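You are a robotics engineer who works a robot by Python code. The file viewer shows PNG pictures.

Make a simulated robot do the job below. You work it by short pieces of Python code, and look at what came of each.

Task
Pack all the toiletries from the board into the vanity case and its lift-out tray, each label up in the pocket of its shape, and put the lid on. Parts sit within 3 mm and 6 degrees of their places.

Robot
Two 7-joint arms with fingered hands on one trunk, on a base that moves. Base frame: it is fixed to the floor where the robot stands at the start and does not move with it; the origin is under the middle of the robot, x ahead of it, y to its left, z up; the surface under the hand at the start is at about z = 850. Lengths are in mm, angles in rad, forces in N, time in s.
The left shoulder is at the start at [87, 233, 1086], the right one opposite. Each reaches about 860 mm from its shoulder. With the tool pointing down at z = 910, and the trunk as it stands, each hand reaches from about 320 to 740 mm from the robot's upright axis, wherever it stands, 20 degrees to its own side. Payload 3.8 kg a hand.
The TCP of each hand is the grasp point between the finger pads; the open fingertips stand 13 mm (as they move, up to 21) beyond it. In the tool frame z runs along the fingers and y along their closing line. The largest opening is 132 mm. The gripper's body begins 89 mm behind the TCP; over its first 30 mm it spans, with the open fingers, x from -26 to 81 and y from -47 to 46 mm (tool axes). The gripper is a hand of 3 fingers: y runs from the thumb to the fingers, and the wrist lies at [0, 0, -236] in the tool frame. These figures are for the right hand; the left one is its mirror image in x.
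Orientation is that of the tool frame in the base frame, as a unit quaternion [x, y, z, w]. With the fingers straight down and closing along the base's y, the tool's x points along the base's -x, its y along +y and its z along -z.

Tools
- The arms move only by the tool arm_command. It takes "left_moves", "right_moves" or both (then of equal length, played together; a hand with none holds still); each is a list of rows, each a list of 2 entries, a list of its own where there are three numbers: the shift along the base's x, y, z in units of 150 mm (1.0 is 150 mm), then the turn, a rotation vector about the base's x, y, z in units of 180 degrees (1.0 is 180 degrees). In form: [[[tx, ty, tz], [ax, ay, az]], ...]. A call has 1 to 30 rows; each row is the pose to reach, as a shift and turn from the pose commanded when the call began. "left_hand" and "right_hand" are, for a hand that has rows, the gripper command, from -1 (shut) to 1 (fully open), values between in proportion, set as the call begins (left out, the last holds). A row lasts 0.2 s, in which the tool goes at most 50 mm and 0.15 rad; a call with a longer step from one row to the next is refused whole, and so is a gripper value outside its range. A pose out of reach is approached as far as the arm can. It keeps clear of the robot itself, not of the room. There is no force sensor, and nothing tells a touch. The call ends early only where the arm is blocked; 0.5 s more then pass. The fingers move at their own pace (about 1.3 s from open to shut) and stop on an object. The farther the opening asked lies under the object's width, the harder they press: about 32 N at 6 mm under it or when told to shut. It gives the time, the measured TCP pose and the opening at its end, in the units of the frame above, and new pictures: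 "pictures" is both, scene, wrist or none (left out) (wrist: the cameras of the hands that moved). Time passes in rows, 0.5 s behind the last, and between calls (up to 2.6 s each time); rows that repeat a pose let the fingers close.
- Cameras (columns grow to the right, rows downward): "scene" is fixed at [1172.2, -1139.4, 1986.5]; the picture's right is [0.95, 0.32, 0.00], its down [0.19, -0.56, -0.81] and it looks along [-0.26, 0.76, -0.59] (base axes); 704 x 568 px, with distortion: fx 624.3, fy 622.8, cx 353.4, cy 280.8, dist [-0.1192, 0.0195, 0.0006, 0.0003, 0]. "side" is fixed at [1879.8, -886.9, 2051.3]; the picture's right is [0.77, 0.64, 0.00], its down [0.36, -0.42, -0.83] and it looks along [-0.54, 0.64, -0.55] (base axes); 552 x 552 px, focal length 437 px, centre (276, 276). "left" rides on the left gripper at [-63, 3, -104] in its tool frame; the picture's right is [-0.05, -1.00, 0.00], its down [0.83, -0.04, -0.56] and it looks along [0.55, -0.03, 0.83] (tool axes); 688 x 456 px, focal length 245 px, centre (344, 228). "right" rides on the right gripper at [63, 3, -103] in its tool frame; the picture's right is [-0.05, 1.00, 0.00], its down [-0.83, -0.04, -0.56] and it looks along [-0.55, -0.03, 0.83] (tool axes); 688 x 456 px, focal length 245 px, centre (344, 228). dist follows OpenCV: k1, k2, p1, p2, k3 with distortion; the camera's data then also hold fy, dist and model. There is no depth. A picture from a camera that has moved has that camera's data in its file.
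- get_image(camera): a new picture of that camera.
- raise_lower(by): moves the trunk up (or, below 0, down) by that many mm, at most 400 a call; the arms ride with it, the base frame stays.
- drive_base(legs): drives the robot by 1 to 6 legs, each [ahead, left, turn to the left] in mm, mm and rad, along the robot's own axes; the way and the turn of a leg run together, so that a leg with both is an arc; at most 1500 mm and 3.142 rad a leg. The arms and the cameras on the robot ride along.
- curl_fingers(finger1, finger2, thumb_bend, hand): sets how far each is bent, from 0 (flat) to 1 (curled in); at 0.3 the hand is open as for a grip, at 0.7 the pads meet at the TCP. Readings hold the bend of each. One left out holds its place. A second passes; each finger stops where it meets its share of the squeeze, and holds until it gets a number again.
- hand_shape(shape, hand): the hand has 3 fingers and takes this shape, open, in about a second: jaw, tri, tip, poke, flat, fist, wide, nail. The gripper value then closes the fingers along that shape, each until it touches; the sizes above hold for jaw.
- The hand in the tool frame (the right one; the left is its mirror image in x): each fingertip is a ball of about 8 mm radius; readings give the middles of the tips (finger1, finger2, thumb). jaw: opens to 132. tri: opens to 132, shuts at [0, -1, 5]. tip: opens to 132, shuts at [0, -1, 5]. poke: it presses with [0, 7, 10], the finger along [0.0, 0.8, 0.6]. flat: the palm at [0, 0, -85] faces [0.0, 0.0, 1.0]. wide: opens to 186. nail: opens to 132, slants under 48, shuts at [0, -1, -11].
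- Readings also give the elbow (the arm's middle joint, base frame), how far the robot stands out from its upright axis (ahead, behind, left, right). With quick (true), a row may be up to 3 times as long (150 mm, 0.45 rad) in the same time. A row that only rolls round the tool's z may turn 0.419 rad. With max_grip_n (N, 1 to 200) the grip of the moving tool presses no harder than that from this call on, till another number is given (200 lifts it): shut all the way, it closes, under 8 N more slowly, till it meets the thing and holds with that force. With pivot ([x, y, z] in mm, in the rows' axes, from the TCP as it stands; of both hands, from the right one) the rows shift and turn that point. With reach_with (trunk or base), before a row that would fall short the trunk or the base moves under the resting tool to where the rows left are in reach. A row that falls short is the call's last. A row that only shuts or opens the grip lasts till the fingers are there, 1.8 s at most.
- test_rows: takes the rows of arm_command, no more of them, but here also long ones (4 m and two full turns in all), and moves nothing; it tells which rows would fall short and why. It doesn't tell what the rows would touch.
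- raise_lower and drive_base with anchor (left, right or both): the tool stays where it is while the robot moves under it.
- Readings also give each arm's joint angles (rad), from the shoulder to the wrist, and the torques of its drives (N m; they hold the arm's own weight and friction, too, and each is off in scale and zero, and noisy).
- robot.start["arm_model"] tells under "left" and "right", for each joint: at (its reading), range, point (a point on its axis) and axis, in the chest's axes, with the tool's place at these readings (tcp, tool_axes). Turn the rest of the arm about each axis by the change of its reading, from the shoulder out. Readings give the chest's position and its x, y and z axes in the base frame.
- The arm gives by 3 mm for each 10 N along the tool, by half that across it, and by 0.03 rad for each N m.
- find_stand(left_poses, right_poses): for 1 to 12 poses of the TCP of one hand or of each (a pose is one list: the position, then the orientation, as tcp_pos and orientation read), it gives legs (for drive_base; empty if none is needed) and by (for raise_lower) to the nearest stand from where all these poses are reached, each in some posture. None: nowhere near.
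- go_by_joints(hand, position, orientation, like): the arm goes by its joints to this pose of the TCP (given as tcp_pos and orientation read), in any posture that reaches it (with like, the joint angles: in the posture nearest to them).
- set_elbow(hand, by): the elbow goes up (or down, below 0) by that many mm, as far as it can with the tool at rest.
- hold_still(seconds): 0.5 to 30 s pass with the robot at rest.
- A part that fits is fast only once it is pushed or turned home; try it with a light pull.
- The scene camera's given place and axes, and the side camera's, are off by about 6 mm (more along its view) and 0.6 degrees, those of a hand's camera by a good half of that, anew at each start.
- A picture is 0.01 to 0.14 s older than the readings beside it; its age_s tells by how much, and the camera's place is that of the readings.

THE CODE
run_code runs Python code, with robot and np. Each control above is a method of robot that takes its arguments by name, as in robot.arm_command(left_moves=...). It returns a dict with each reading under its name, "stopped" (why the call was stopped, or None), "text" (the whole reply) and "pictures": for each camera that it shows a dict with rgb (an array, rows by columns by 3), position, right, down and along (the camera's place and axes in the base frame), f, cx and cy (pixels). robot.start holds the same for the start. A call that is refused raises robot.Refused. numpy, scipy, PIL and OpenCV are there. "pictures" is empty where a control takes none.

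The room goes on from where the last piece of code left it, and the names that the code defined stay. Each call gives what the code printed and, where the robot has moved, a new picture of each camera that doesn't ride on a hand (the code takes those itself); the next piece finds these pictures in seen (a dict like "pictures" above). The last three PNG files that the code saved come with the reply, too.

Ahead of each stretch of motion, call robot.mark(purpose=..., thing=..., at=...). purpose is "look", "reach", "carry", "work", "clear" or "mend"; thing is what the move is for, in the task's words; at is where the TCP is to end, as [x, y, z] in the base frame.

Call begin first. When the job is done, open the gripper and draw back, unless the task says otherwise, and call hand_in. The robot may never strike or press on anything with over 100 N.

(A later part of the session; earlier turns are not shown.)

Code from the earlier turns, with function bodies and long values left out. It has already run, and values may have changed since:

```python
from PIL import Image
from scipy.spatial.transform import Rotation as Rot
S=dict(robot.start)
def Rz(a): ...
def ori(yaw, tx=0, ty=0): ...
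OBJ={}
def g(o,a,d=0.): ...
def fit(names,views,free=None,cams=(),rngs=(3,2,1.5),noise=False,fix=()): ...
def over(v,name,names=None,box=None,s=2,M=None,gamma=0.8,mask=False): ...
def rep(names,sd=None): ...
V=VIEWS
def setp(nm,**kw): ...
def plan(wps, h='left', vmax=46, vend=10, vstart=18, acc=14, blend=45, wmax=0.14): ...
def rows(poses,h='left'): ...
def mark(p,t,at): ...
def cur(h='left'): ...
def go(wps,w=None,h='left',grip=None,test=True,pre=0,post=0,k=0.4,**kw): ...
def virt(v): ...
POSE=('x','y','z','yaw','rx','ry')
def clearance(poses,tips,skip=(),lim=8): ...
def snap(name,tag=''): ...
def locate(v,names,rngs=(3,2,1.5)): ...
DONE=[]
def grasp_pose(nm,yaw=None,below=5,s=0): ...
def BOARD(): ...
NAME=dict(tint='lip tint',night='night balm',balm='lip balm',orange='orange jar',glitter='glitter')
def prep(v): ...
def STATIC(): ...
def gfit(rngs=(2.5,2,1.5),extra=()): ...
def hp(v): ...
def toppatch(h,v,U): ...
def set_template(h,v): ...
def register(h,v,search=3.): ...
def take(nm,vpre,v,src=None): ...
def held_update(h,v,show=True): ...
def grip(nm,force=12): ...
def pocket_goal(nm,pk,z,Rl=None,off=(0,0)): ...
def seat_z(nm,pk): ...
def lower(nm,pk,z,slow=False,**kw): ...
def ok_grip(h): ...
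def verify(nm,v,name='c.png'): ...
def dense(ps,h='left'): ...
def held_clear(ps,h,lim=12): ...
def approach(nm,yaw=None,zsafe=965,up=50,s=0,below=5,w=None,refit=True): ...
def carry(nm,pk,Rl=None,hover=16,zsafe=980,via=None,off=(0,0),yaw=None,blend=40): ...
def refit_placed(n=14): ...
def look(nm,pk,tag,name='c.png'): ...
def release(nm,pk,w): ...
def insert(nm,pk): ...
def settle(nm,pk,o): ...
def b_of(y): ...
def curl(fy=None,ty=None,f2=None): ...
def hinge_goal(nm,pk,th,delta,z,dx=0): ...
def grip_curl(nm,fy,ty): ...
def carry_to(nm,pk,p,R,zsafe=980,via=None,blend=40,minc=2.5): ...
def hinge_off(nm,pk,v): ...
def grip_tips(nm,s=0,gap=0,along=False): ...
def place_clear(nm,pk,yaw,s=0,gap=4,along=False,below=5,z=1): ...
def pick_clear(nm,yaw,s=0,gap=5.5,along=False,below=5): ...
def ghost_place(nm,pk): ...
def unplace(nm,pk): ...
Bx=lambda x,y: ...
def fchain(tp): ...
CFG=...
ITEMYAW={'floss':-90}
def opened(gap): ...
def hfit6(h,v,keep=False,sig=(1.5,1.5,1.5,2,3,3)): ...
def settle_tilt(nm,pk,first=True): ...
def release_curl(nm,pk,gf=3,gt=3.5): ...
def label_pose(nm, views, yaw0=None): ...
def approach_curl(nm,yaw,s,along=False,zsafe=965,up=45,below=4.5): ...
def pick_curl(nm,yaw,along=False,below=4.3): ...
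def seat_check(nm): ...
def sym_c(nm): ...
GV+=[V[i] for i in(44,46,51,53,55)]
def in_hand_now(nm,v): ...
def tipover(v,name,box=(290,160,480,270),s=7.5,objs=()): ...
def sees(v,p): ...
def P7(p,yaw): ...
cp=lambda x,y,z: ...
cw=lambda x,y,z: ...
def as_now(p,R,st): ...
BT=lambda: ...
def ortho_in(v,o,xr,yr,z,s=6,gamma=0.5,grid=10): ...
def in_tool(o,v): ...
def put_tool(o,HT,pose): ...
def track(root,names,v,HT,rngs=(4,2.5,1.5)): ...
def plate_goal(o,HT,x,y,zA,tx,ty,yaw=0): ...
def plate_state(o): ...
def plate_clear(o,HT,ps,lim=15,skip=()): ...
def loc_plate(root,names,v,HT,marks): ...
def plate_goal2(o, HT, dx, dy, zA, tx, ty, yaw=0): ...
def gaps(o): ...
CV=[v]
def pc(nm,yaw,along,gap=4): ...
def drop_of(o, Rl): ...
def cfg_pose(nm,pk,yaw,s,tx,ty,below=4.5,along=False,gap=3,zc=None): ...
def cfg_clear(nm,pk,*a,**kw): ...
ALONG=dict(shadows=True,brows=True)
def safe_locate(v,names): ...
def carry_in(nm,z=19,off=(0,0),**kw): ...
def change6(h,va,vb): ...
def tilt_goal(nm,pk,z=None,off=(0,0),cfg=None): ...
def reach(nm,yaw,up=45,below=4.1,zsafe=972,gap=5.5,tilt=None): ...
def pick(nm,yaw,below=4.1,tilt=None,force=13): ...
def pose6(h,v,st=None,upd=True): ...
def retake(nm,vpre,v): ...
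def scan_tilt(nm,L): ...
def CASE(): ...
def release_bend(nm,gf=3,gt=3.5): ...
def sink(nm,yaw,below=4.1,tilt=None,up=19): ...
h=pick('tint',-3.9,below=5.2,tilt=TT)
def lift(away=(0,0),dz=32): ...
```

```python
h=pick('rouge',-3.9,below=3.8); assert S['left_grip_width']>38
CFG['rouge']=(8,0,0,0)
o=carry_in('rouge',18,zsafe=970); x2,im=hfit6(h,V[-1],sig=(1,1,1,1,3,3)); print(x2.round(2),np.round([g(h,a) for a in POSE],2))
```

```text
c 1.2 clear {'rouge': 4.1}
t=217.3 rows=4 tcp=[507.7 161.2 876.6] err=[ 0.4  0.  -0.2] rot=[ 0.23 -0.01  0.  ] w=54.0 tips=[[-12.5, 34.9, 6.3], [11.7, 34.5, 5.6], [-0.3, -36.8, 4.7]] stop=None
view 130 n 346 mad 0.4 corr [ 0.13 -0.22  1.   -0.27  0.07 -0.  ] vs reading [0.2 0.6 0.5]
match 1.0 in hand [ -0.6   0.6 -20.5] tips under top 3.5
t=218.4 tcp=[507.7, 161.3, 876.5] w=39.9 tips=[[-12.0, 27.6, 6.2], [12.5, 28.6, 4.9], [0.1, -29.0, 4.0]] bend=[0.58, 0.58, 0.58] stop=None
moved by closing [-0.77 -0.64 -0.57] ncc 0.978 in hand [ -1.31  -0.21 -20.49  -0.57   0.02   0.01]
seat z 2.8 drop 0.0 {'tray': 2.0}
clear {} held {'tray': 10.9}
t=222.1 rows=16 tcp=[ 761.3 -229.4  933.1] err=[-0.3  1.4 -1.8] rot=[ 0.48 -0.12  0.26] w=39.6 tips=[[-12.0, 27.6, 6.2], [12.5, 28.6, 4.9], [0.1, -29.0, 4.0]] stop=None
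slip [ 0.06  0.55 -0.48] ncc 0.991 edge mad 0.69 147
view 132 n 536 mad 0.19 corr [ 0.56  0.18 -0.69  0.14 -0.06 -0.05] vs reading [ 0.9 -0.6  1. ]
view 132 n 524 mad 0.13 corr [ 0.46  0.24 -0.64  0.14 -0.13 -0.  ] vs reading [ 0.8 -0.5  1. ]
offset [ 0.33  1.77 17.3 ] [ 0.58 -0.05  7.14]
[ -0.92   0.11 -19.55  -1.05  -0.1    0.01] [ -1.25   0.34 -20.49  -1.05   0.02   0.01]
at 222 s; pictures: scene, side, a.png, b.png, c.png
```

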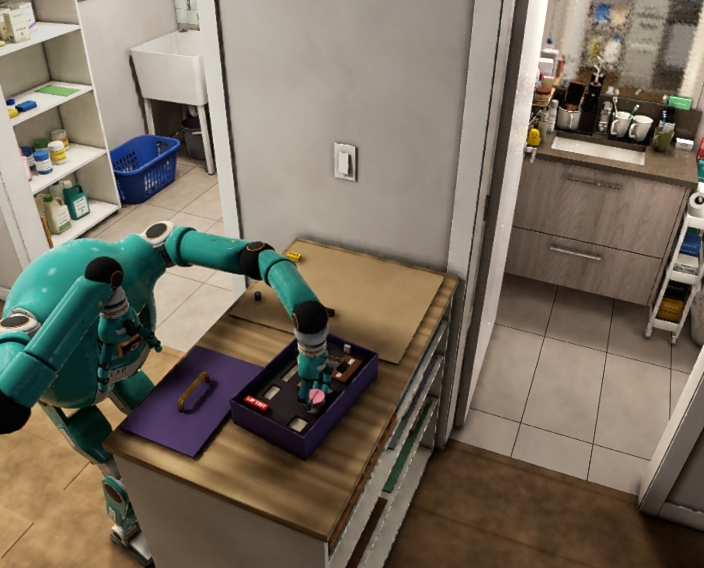

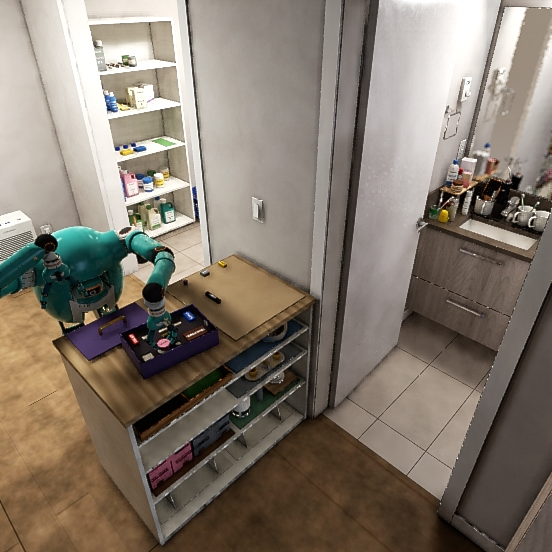

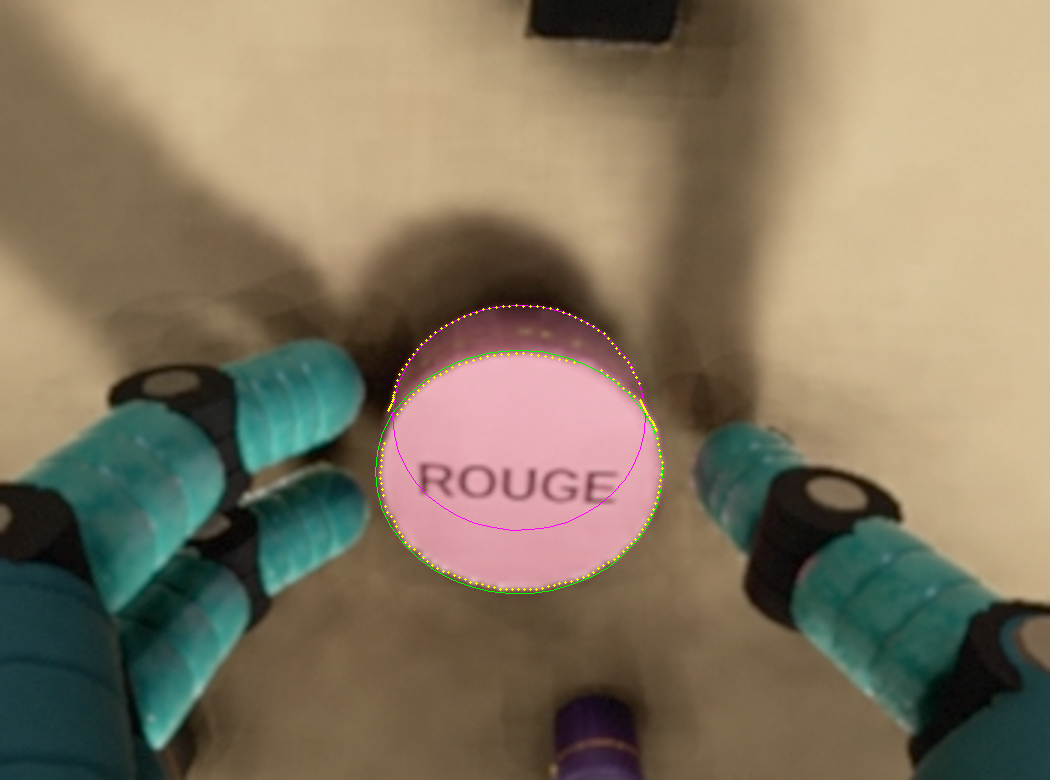

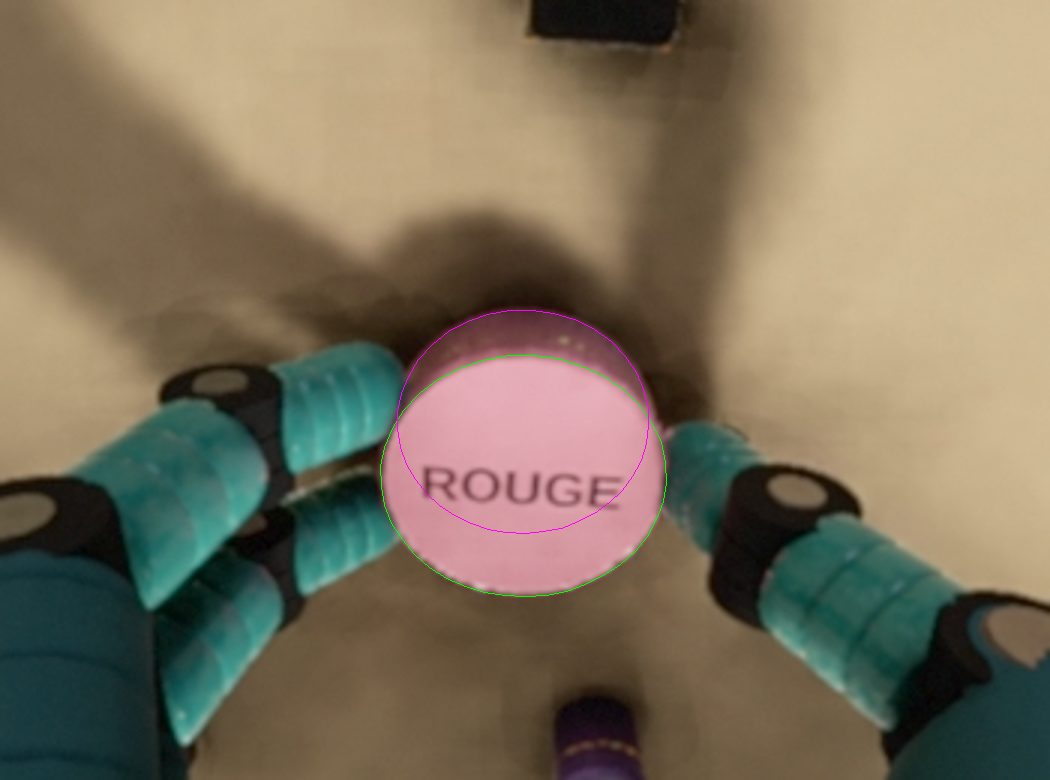

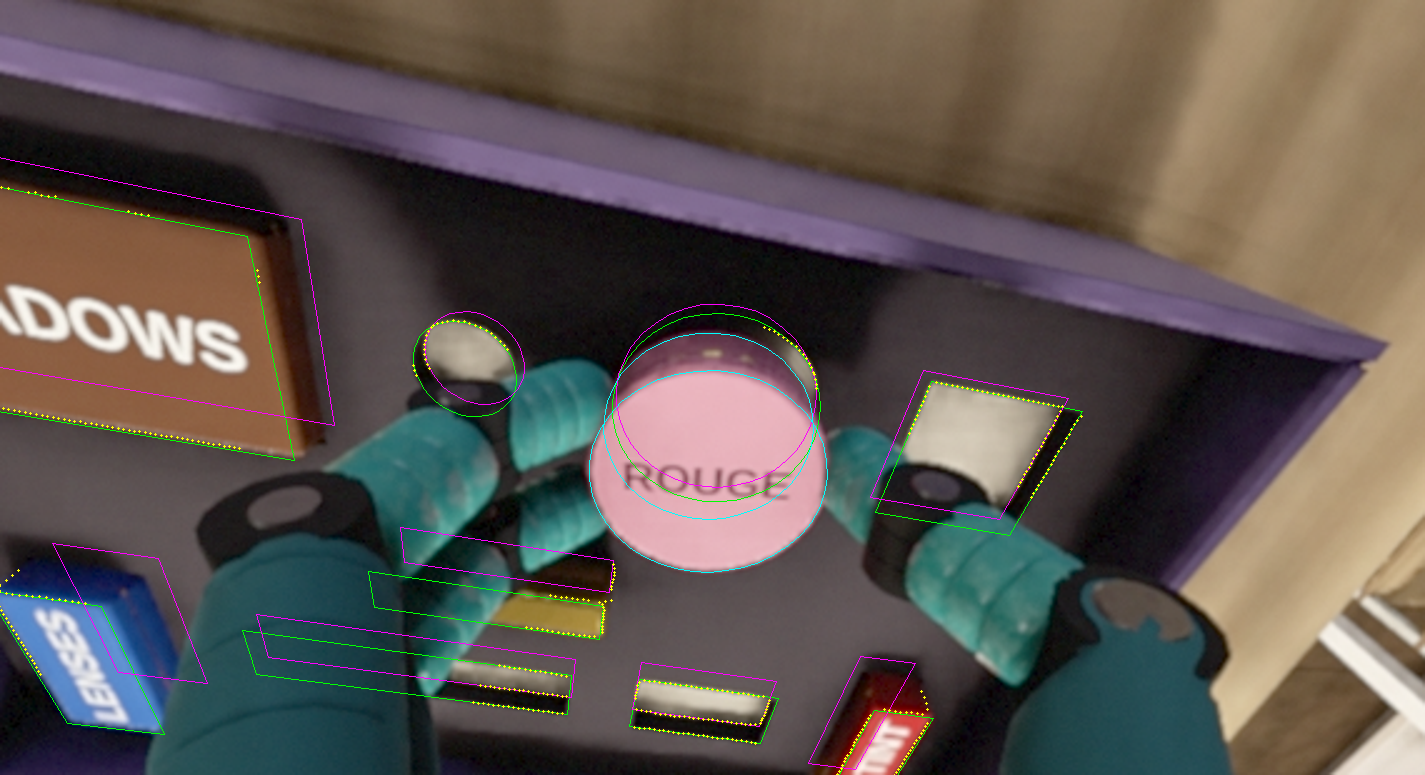

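```python
setp('h_rouge',x=-1.1,y=0.2,z=-20.1); set_template(h,V[-1])
o,zs=settle_tilt('rouge','t_rouge')
assert ok_grip(h) and o[0][2]<5.3
release('rouge','t_rouge',S['left_grip_width']+10); seat_check('rouge')
```

```text
clear {}
t=222.9 rows=2 tcp=[ 762.1 -232.5  926.4] err=[ 0.8 -1.3  0.1] rot=[-0.43  0.26  0.15] w=39.7 tips=[[-12.0, 27.6, 6.2], [12.5, 28.6, 4.9], [0.1, -29.0, 4.0]] stop=None
slip [-0.  0. -0.] ncc 0.999 edge mad 0.47 149
view 133 n 506 mad 0.15 corr [ 0.47  0.23  0.04  0.14 -0.19 -0.03] vs reading [0.1 0.9 0.6]
offset [ 0.94 -0.31 10.49] [-0.35  0.08  7.08]
seat z 3.2 clear {'tray': 2.0}
t=223.7 rows=2 tcp=[ 762.4 -231.3  918. ] err=[ 1.1 -0.1 -1.7] rot=[ 0.02  0.01 -0.08] w=40.0 tips=[[-11.3, 26.3, 5.1], [12.5, 28.6, 4.9], [0.1, -29.0, 4.0]] stop=None
slip [-0.13 -0.07  0.16] ncc 0.991 edge mad 0.31 113
view 134 n 526 mad 0.18 corr [-0.78  0.6   0.97  0.13 -0.02 -0.1 ] vs reading [-0.6  0.1  1.8]
offset [0.34 0.13 3.31] [ 0.09 -0.08  6.96]
low edge over floor 3.3 high edge 3.3
t=224.7 tcp=[762.2, -231.6, 918.0] w=48.9 tips=[[-11.7, 31.8, 5.6], [12.1, 33.1, 5.4], [-0.2, -33.9, 3.9]] bend=[0.55, 0.55, 0.55] stop=None
view 135 n 524 mad 0.19 corr [-0.76  0.59  1.01  0.14 -0.01 -0.11] vs reading [-0.5  0.1  1.8]
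seated? rouge top off [-1.9 -0.8 -1.4] yaw/tilt [ 0.   0.5 -3.8] edges 104
rouge seated fit [ 0.6 -0.6  1.2] ncc 0.962 | free [-0.2 -0.4 -1.5  0.6  1.  -0.5] ncc 0.985
at 225 s; pictures: scene, side, a.png, b.png, c.png
```

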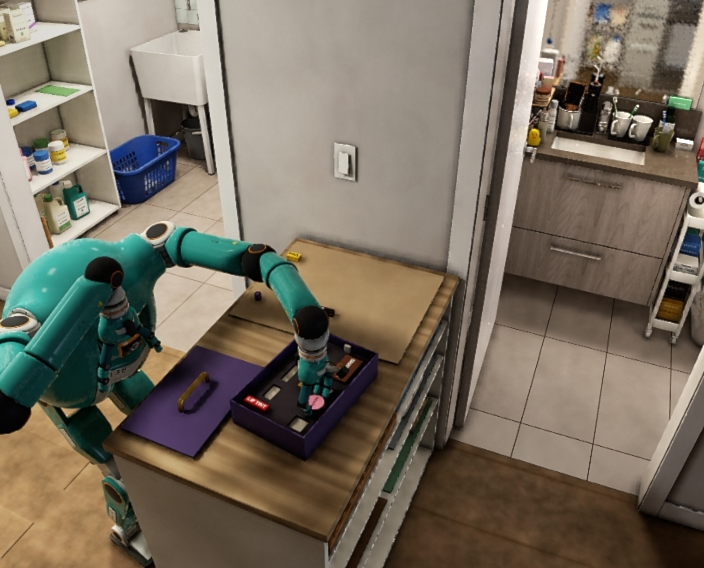

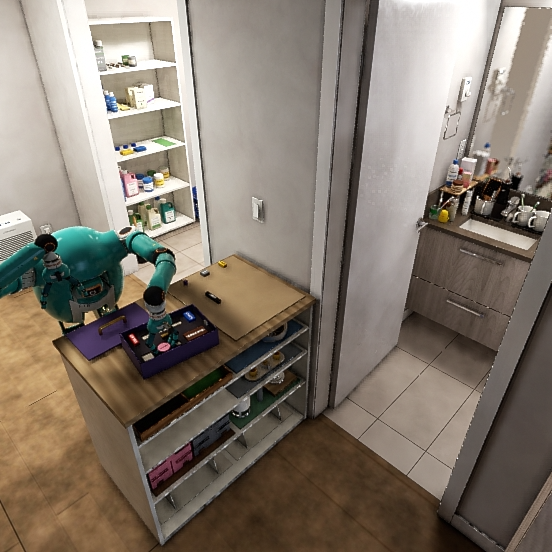

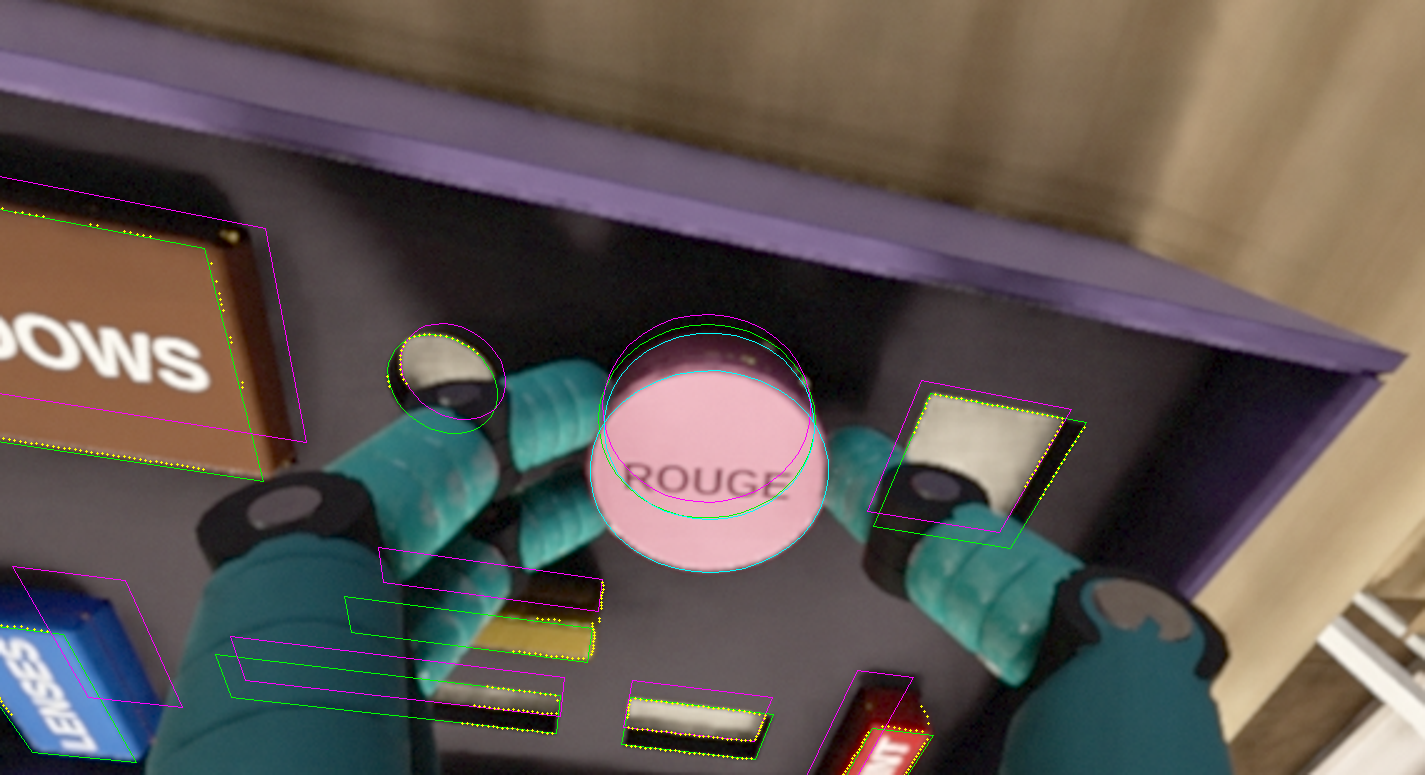

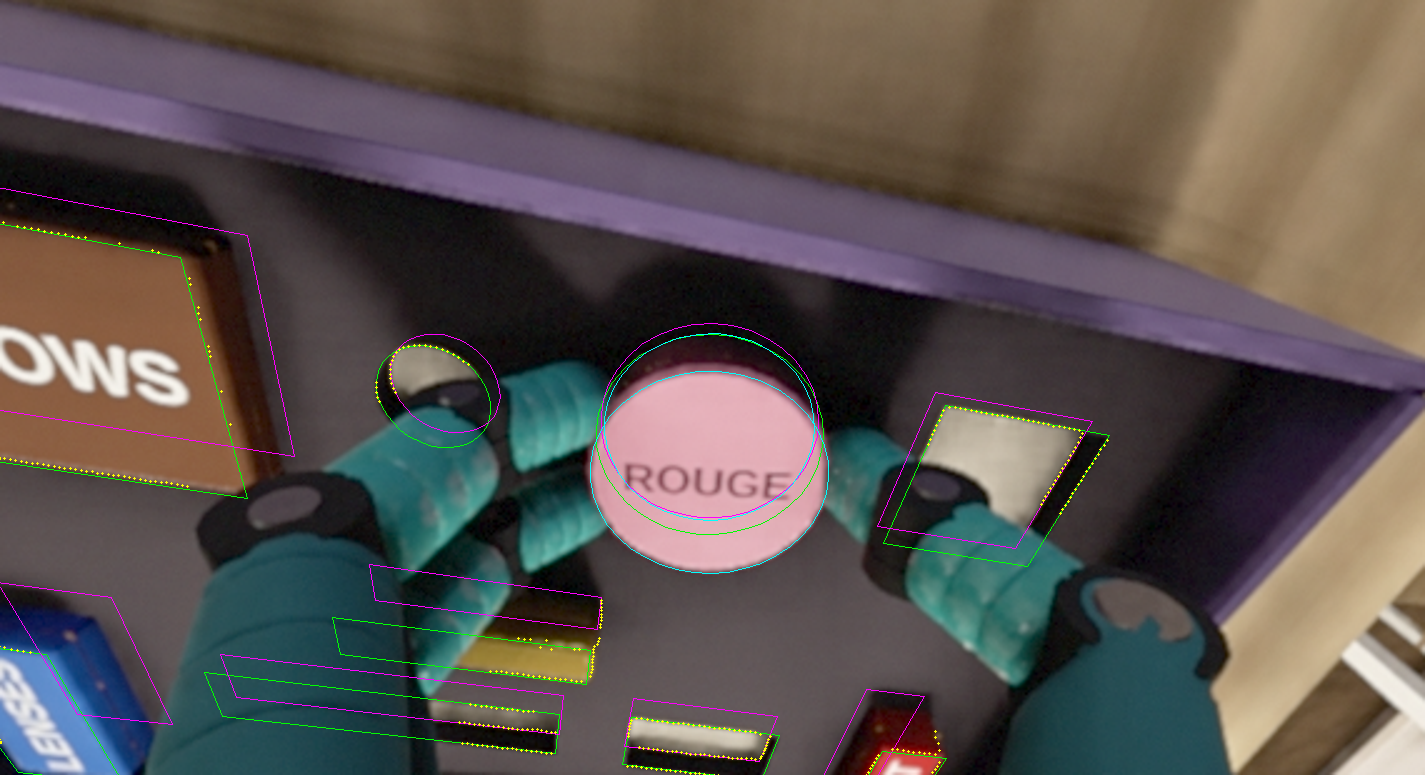

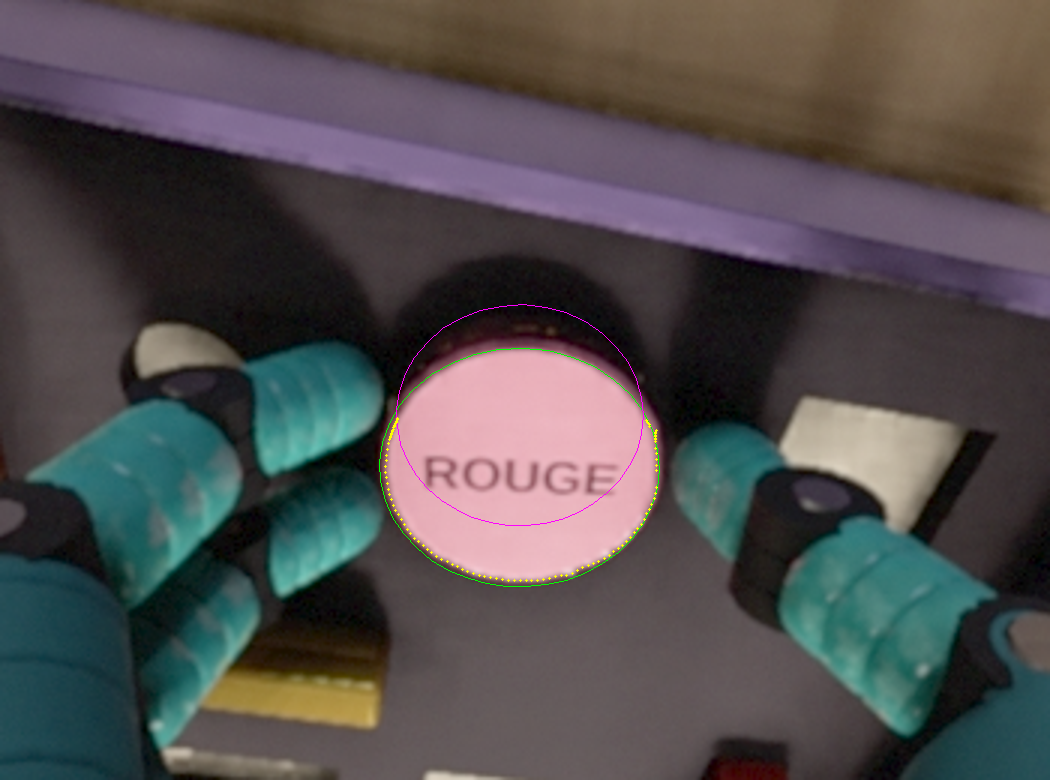

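```python
CFG['brows']=(90,-18,0,-3)
def reach(nm,yaw,up=45,below=4.1,zsafe=968,gap=5.5,tilt=None):
    al=ALONG.get(nm,False); s=CFG[nm][1]; tips,c=grip_tips(nm,s,gap,al); w=None if s else 2*(tips[0][1]-8)
    p,R=grasp_pose(nm,yaw,below,-c); hv=p+[0,0,up]; p0,R0=cur(); assert p0[2]>948
    if tilt is not None: R=tilt*R
    wps=[((p0[0],p0[1],zsafe),R0,25)]*int(p0[2]<zsafe-12)+[((hv[0],hv[1],max(zsafe,hv[2]+15)),R,45),(hv,R)]
    cl=clearance(dense(plan(wps))[1:],tips,lim=8,skip=['tray']); print('w',w,'clear',cl); assert min(list(cl.values())+[9])>2
    mark('reach',NAME.get(nm,nm),hv)
    if s: curl(tips[0][1],-tips[2][1])
    go(wps,w=w,grip=10)
    v=snap('left','hover '+nm); safe_locate(v,BOARD()); GV.append(v); o=OBJ[nm]
    ks=[k for a,k in o['k'].items() if k not in('zb','byaw')]; M,sd=fit([nm],GV,free=ks,rngs=(3,2,1.5)); rep([nm]); M=locate(v,BOARD())
    over(v,'c.png',names=BOARD(),s=2.1,M=M,gamma=0.7)
lift((0,0),40)
reach('brows',86.1)
```

```text
lift {}
t=225.7 rows=3 tcp=[ 761.8 -234.3  960.6] err=[ 0.1 -2.8  0.8] rot=[-0.18  0.19  0.11] w=49.4 tips=[[-11.6, 32.7, 5.5], [12.1, 33.1, 5.4], [-0.2, -33.9, 3.9]] stop=None
view 136 n 575 mad 0.17 corr [-0.83  0.02  0.26  0.12 -0.13 -0.11] vs reading [-0.1  1.4 -0.6]
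seated? rouge top off [-0.5  0.1 -0.2] yaw/tilt [ 0.  -0.2 -0.5] edges 117
w None clear {}
t=227.0 tcp=[762.0, -234.2, 960.5] w=55.0 tips=[[-12.5, 18.9, 5.6], [12.3, 19.5, 5.9], [-0.3, -49.9, 4.0]] bend=[0.63, 0.63, 0.46] stop=None
Traceback (most recent call last):
  File "code124", line 15, in <module>
    reach('brows',86.1)
    ~~~~~^^^^^^^^^^^^^^
  File "code124", line 10, in reach
    go(wps,w=w,grip=10)
    ~~^^^^^^^^^^^^^^^^^
  File "code19", line 44, in go
    if not t.startswith('every row'): raise RuntimeError(t)
                                      ^^^^^^^^^^^^^^^^^^^^^
RuntimeError: left hand would fall short: row 16, 17, 18 (row 16: joint 2 at its end (1 is at the shoulder); short by 16.0 mm and 0.017 rad; another posture of the arm reaches the last pose; with reach_with the robot looks for a place from which the rows are in reach)
left fingertips at the last pose, as now bent (base frame): [[398.0, 276.0, 914.0], [396.0, 252.0, 914.0], [466.0, 259.0, 916.0]]
at 227 s; pictures: scene, side
```

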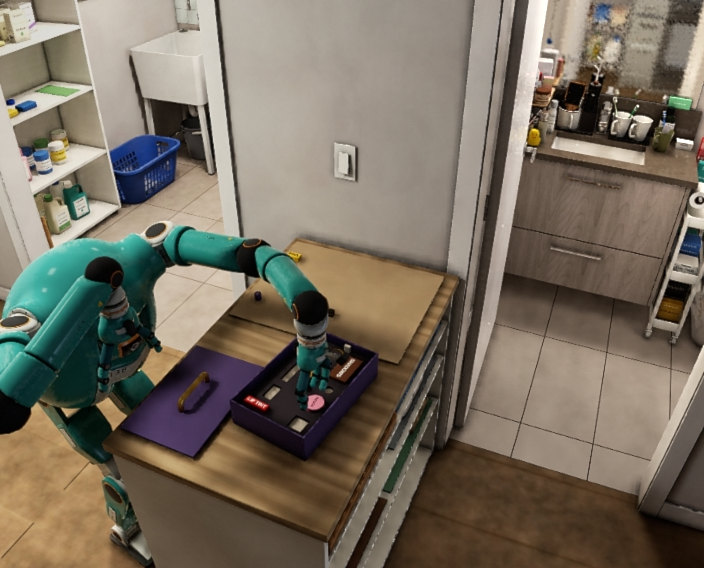

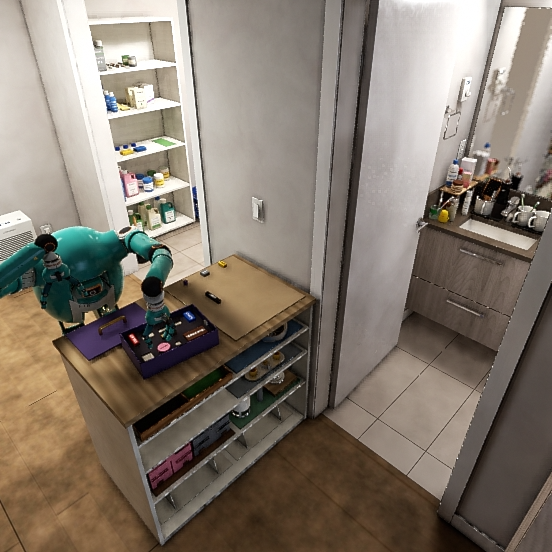

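```python
def tst(wps,**kw):
    ps=plan(wps,**kw); rw=rows(ps,'left'); t=robot.test_rows(left_moves=rw[:30])['text']; return len(rw),t[:t.find('\n')][:170]
tips,c=grip_tips('brows',-18,5.5,True); p0,R0=cur(); print(S['left_joint angles'],S['left_elbow'])
for yaw in (86.1,-3.9):
    p,R=grasp_pose('brows',yaw,4.1,-c); hv=p+[0,0,45]
    print(yaw,'plain',tst([((hv[0],hv[1],968),R,45),(p,R)]))
    print(yaw,'early',tst([((600,100,968),R,100),((hv[0],hv[1],968),R,45),(p,R)]))
    print(yaw,'wide',tst([((600,260,968),R,120),((hv[0],hv[1],968),R,45),(p,R)]))
p,R=grasp_pose('glitter',30,4.1,0)
for yaw in(-3.9,32,60):
    p,R=grasp_pose('glitter',yaw,4.1,0)
    for a in(0,4,8):
        T=Rot.from_rotvec(Rz(32).apply([0,np.radians(a),0])); print('glitter',yaw,a,tst([((p[0],p[1],968),T*R,45),(p,T*R)]))
p,R=grasp_pose('pins',-3.9,4.1,0); print('pins',tst([((p[0],p[1],968),R,45),(p,R)]))
```

```text
[2.182, 0.581, -1.321, 0.71, -1.463, 1.73, -0.84] [539.7, -40.7, 1145.4]
86.1 plain (18, 'left hand would fall short: row 15, 16, 17, 18 (row 15: joint 2 at its end (1 is at the shoulder); short by 24.0 mm and 0.017 rad; another posture of the arm reaches the ')
86.1 early (22, 'left hand would fall short: row 19, 20, 21, 22 (row 19: joint 2 at its end (1 is at the shoulder); short by 30.0 mm and 0.0 rad; another posture of the arm reaches the la')
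86.1 wide (20, 'left hand would fall short: row 17, 18, 19, 20 (row 17: joint 2 at its end (1 is at the shoulder); short by 23.0 mm and 0.0 rad; another posture of the arm reaches the la')
-3.9 plain (18, 'every row is in reach')
-3.9 early (19, 'every row is in reach')
-3.9 wide (20, 'every row is in reach')
glitter -3.9 0 (16, 'every row is in reach')
glitter -3.9 4 (16, 'every row is in reach')
glitter -3.9 8 (16, 'every row is in reach')
glitter 32 0 (16, 'every row is in reach')
glitter 32 4 (16, 'every row is in reach')
glitter 32 8 (16, 'every row is in reach')
glitter 60 0 (16, 'every row is in reach')
glitter 60 4 (16, 'every row is in reach')
glitter 60 8 (16, 'every row is in reach')
pins (20, 'every row is in reach')
at 227 s; pictures: scene, side
```

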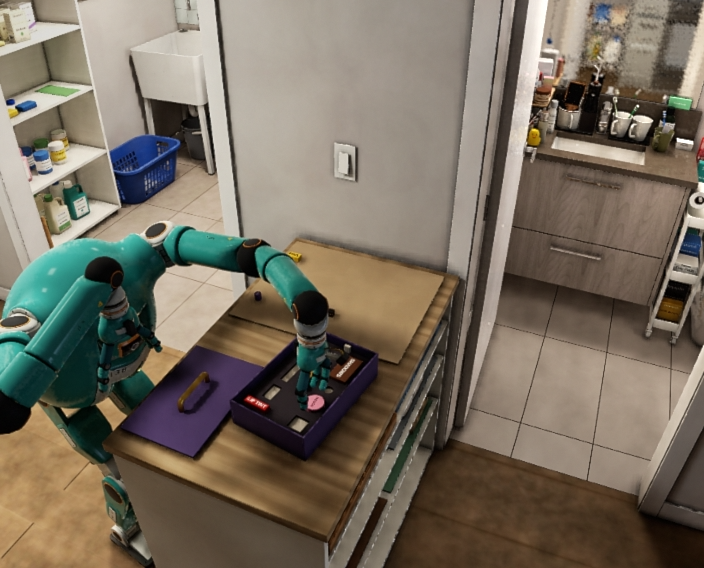

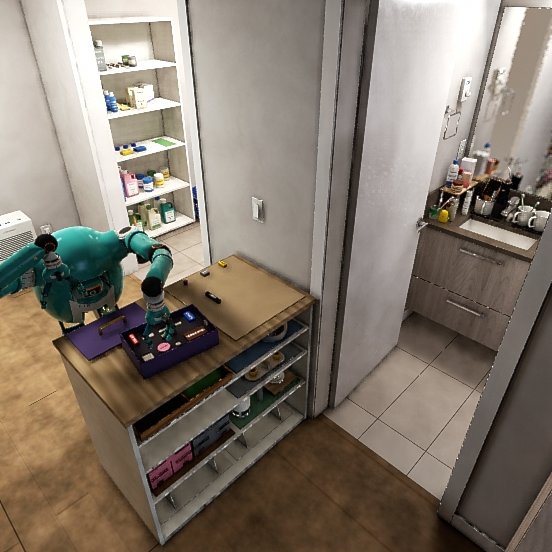

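```python
ob=OBJ['brows']; vs=[V[i] for i in(8,14,64,65,78,79,80,120,121,122)]
M,sd=fit(['brows'],vs,free=[ob['k'][a] for a in('x','y','L','W','H')],rngs=(2.5,1.5,1.5)); rep(['brows']); print({m['v']['id']:len(m['U']) for m in M})
pk=OBJ['t_brows']; old={a:g(pk,a) for a in('x','y','L','W')}
M2,sd=fit(['t_brows'],[V[i] for i in(101,132,133,134,135,136)],free=[pk['k'][a] for a in('x','y','L','W')],rngs=(2,1.5)); print(old,{a:round(g(pk,a),2) for a in('x','y','L','W')})
ims=[ortho_in(V[i],ob,(-26,26),(-26,26),g(ob,'H')-0.3,s=10,gamma=0.7) for i in(78,14,8)]
I=Image.new('RGB',(3*520,520))
for k,im in enumerate(ims): I.paste(im,(k*520,0))
I.save('a.png')
```

```text
brows     x=434.2 y=261.1 z=856.6 yaw=-3.9 L=34.8 W=35.5 H=18.6
{8: 61, 14: 95, 64: 66, 65: 66, 78: 115, 79: 110, 80: 96, 120: 58, 121: 99, 122: 105}
{'x': np.float64(54.975795826254846), 'y': np.float64(-113.5735625644398), 'L': np.float64(37.32383202625055), 'W': np.float64(37.50045079800185)} {'x': np.float64(55.0), 'y': np.float64(-113.59), 'L': np.float64(37.32), 'W': np.float64(37.42)}
at 227 s; pictures: a.png
```

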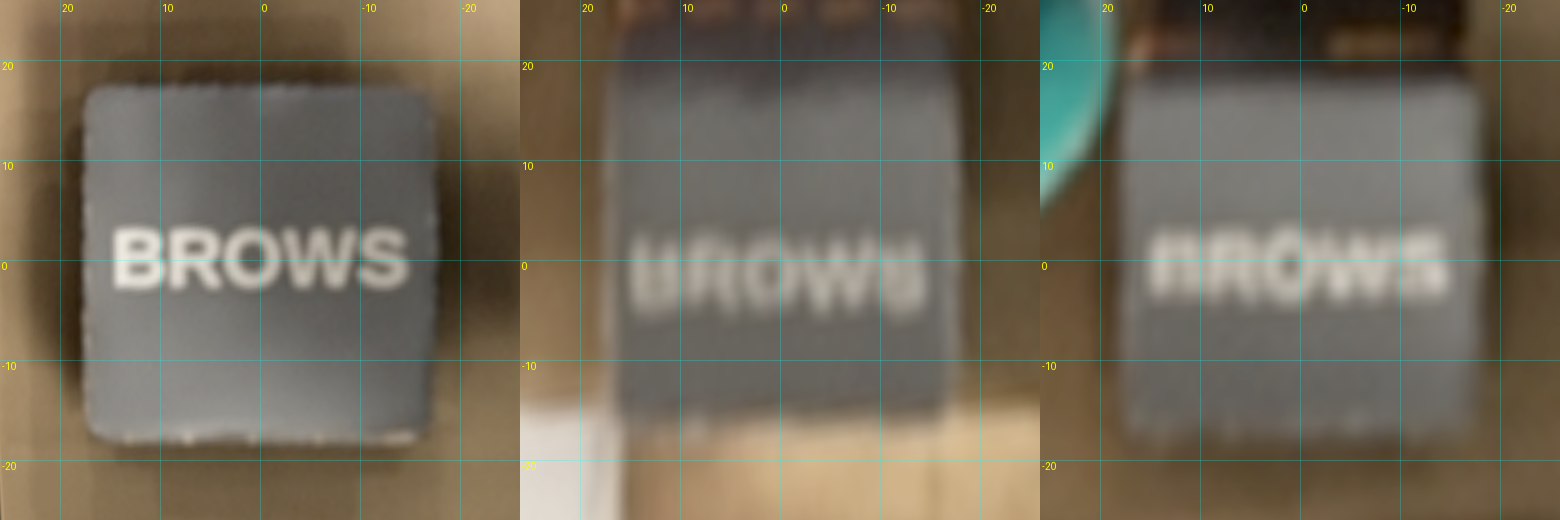

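```python
setp('brows',L=35.1,W=35.1)
p,R=grasp_pose('brows',86.1,4.1,-c)
for rv in [(-4,0,0),(4,0,0),(-8,0,0),(8,0,0),(0,4,0),(0,-4,0)]:
    T=Rot.from_rotvec(np.radians(rv)); print(rv,tst([((p[0],p[1],968),T*R,45),(p,T*R)]))
p2,R2=grasp_pose('brows',-3.9,4.1,-c)
print('late turn',tst([((p[0]+20,p[1]-30,975),ori(30),45),((p[0],p[1],930),R,20),(p,R)]))
```

```text
(-4, 0, 0) (18, 'left hand would fall short: row 15, 16, 17, 18 (row 15: joint 2 at its end (1 is at the shoulder); short by 34.0 mm and 0.017 rad; another posture of the arm reaches the ')
(4, 0, 0) (18, 'left hand would fall short: row 15, 16, 17, 18 (row 15: joint 2 at its end (1 is at the shoulder); short by 17.0 mm and 0.017 rad; another posture of the arm reaches the ')
(-8, 0, 0) (18, 'left hand would fall short: row 14, 15, 16, 17, 18 (row 14: joint 2 at its end (1 is at the shoulder); short by 6.0 mm and 0.017 rad; another posture of the arm reaches t')
(8, 0, 0) (18, 'left hand would fall short: row 16 (row 16: joint 2 at its end (1 is at the shoulder); short by 26.0 mm and 0.0 rad; another posture of the arm reaches the last pose; wit')
(0, 4, 0) (18, 'every row is in reach')
(0, -4, 0) (18, 'left hand would fall short: row 14, 15, 16, 17, 18 (row 14: joint 2 at its end (1 is at the shoulder); short by 15.0 mm and 0.052 rad; another posture of the arm reaches ')
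late turn (24, 'left hand would fall short: row 19, 20, 21, 22, 23, 24 (row 19: joint 2 at its end (1 is at the shoulder); short by 9.0 mm and 0.105 rad; another posture of the arm reach')
at 227 s; pictures: scene, side
```

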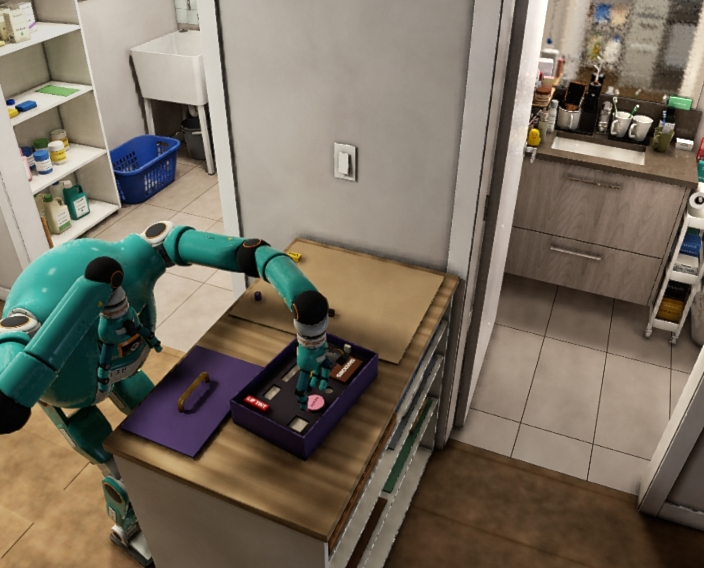

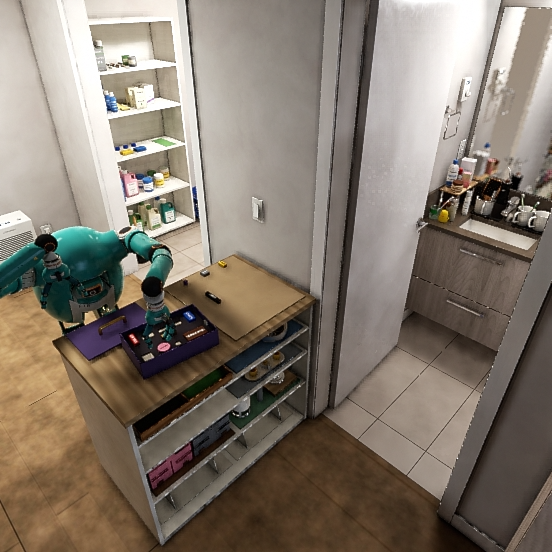

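```python
ALONG['brows']=False; ITEMYAW['brows']=0
tips,c=grip_tips('brows',-18,5.5); p,R=grasp_pose('brows',-3.9,4.1,-c); hv=p+[0,0,45]; wps=[((hv[0],hv[1],968),R,45),(hv,R)]
print(clearance(dense(plan(wps))[1:],tips,lim=12,skip=['tray']))
mark('reach','brows',hv); go(wps,grip=10)
v=snap('left','hover brows'); M=locate(v,BOARD()); GV.append(v); over(v,'c.png',names=BOARD(),s=2.1,M=M,gamma=0.7)
tp_=S['left_fingertips']; assert abs(tp_[0][1]-tips[0][1])<4 and abs(tp_[2][1]-tips[2][1])<4
h=pick('brows',-3.9,below=4.3); x=retake('brows',V[-2],V[-1])
over(virt(V[-1]),'b.png',names=[h['name']],box=(270,110,470,300),s=4.5,gamma=0.6)
```

```text
{}
t=231.0 rows=18 tcp=[435.  280.6 919.4] err=[-0.4  1.5 -1.3] rot=[0.   0.11 0.12] w=49.9 tips=[[-12.0, 13.2, 5.1], [12.9, 13.1, 5.5], [-0.3, -49.9, 4.0]] stop=None
view 137 n 255 mad 0.31 corr [ 0.45  0.69  1.13 -0.12 -0.03 -0.  ] vs reading [ 0.   1.7 -0.6]
c -19.3 clear {'brows': 5.0}
t=232.2 rows=4 tcp=[435.4 277.3 874.7] err=[-0.1 -3.1 -0.8] rot=[0.   0.11 0.12] w=49.9 tips=[[-12.0, 13.2, 5.1], [12.9, 13.1, 5.5], [-0.3, -49.9, 4.0]] stop=None
view 138 n 341 mad 0.28 corr [-0.4  -0.09 -0.63 -0.22 -0.05 -0.05] vs reading [ 0.1 -0.4  0.8]
match 1.0 in hand [ -0.2 -15.7 -18.9] tips under top 4.3
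t=233.4 tcp=[435.3, 277.6, 874.7] w=33.8 tips=[[-11.2, 4.7, 2.0], [11.9, 5.2, 1.7], [0.2, -42.3, 3.7]] bend=[0.72, 0.72, 0.5] stop=None
moved by closing [-0.48 -4.19  3.25] ncc 0.969 in hand [ -0.81 -19.95 -18.93   3.06   0.3   -0.11]
pose6 [ -0.04 -18.63 -17.92   0.85   3.67  -0.11] change [ 0.14 -3.99  0.98  1.05  3.37 -0.01] ncc 0.9737
at 233 s; pictures: scene, side, c.png, a.png, b.png
```

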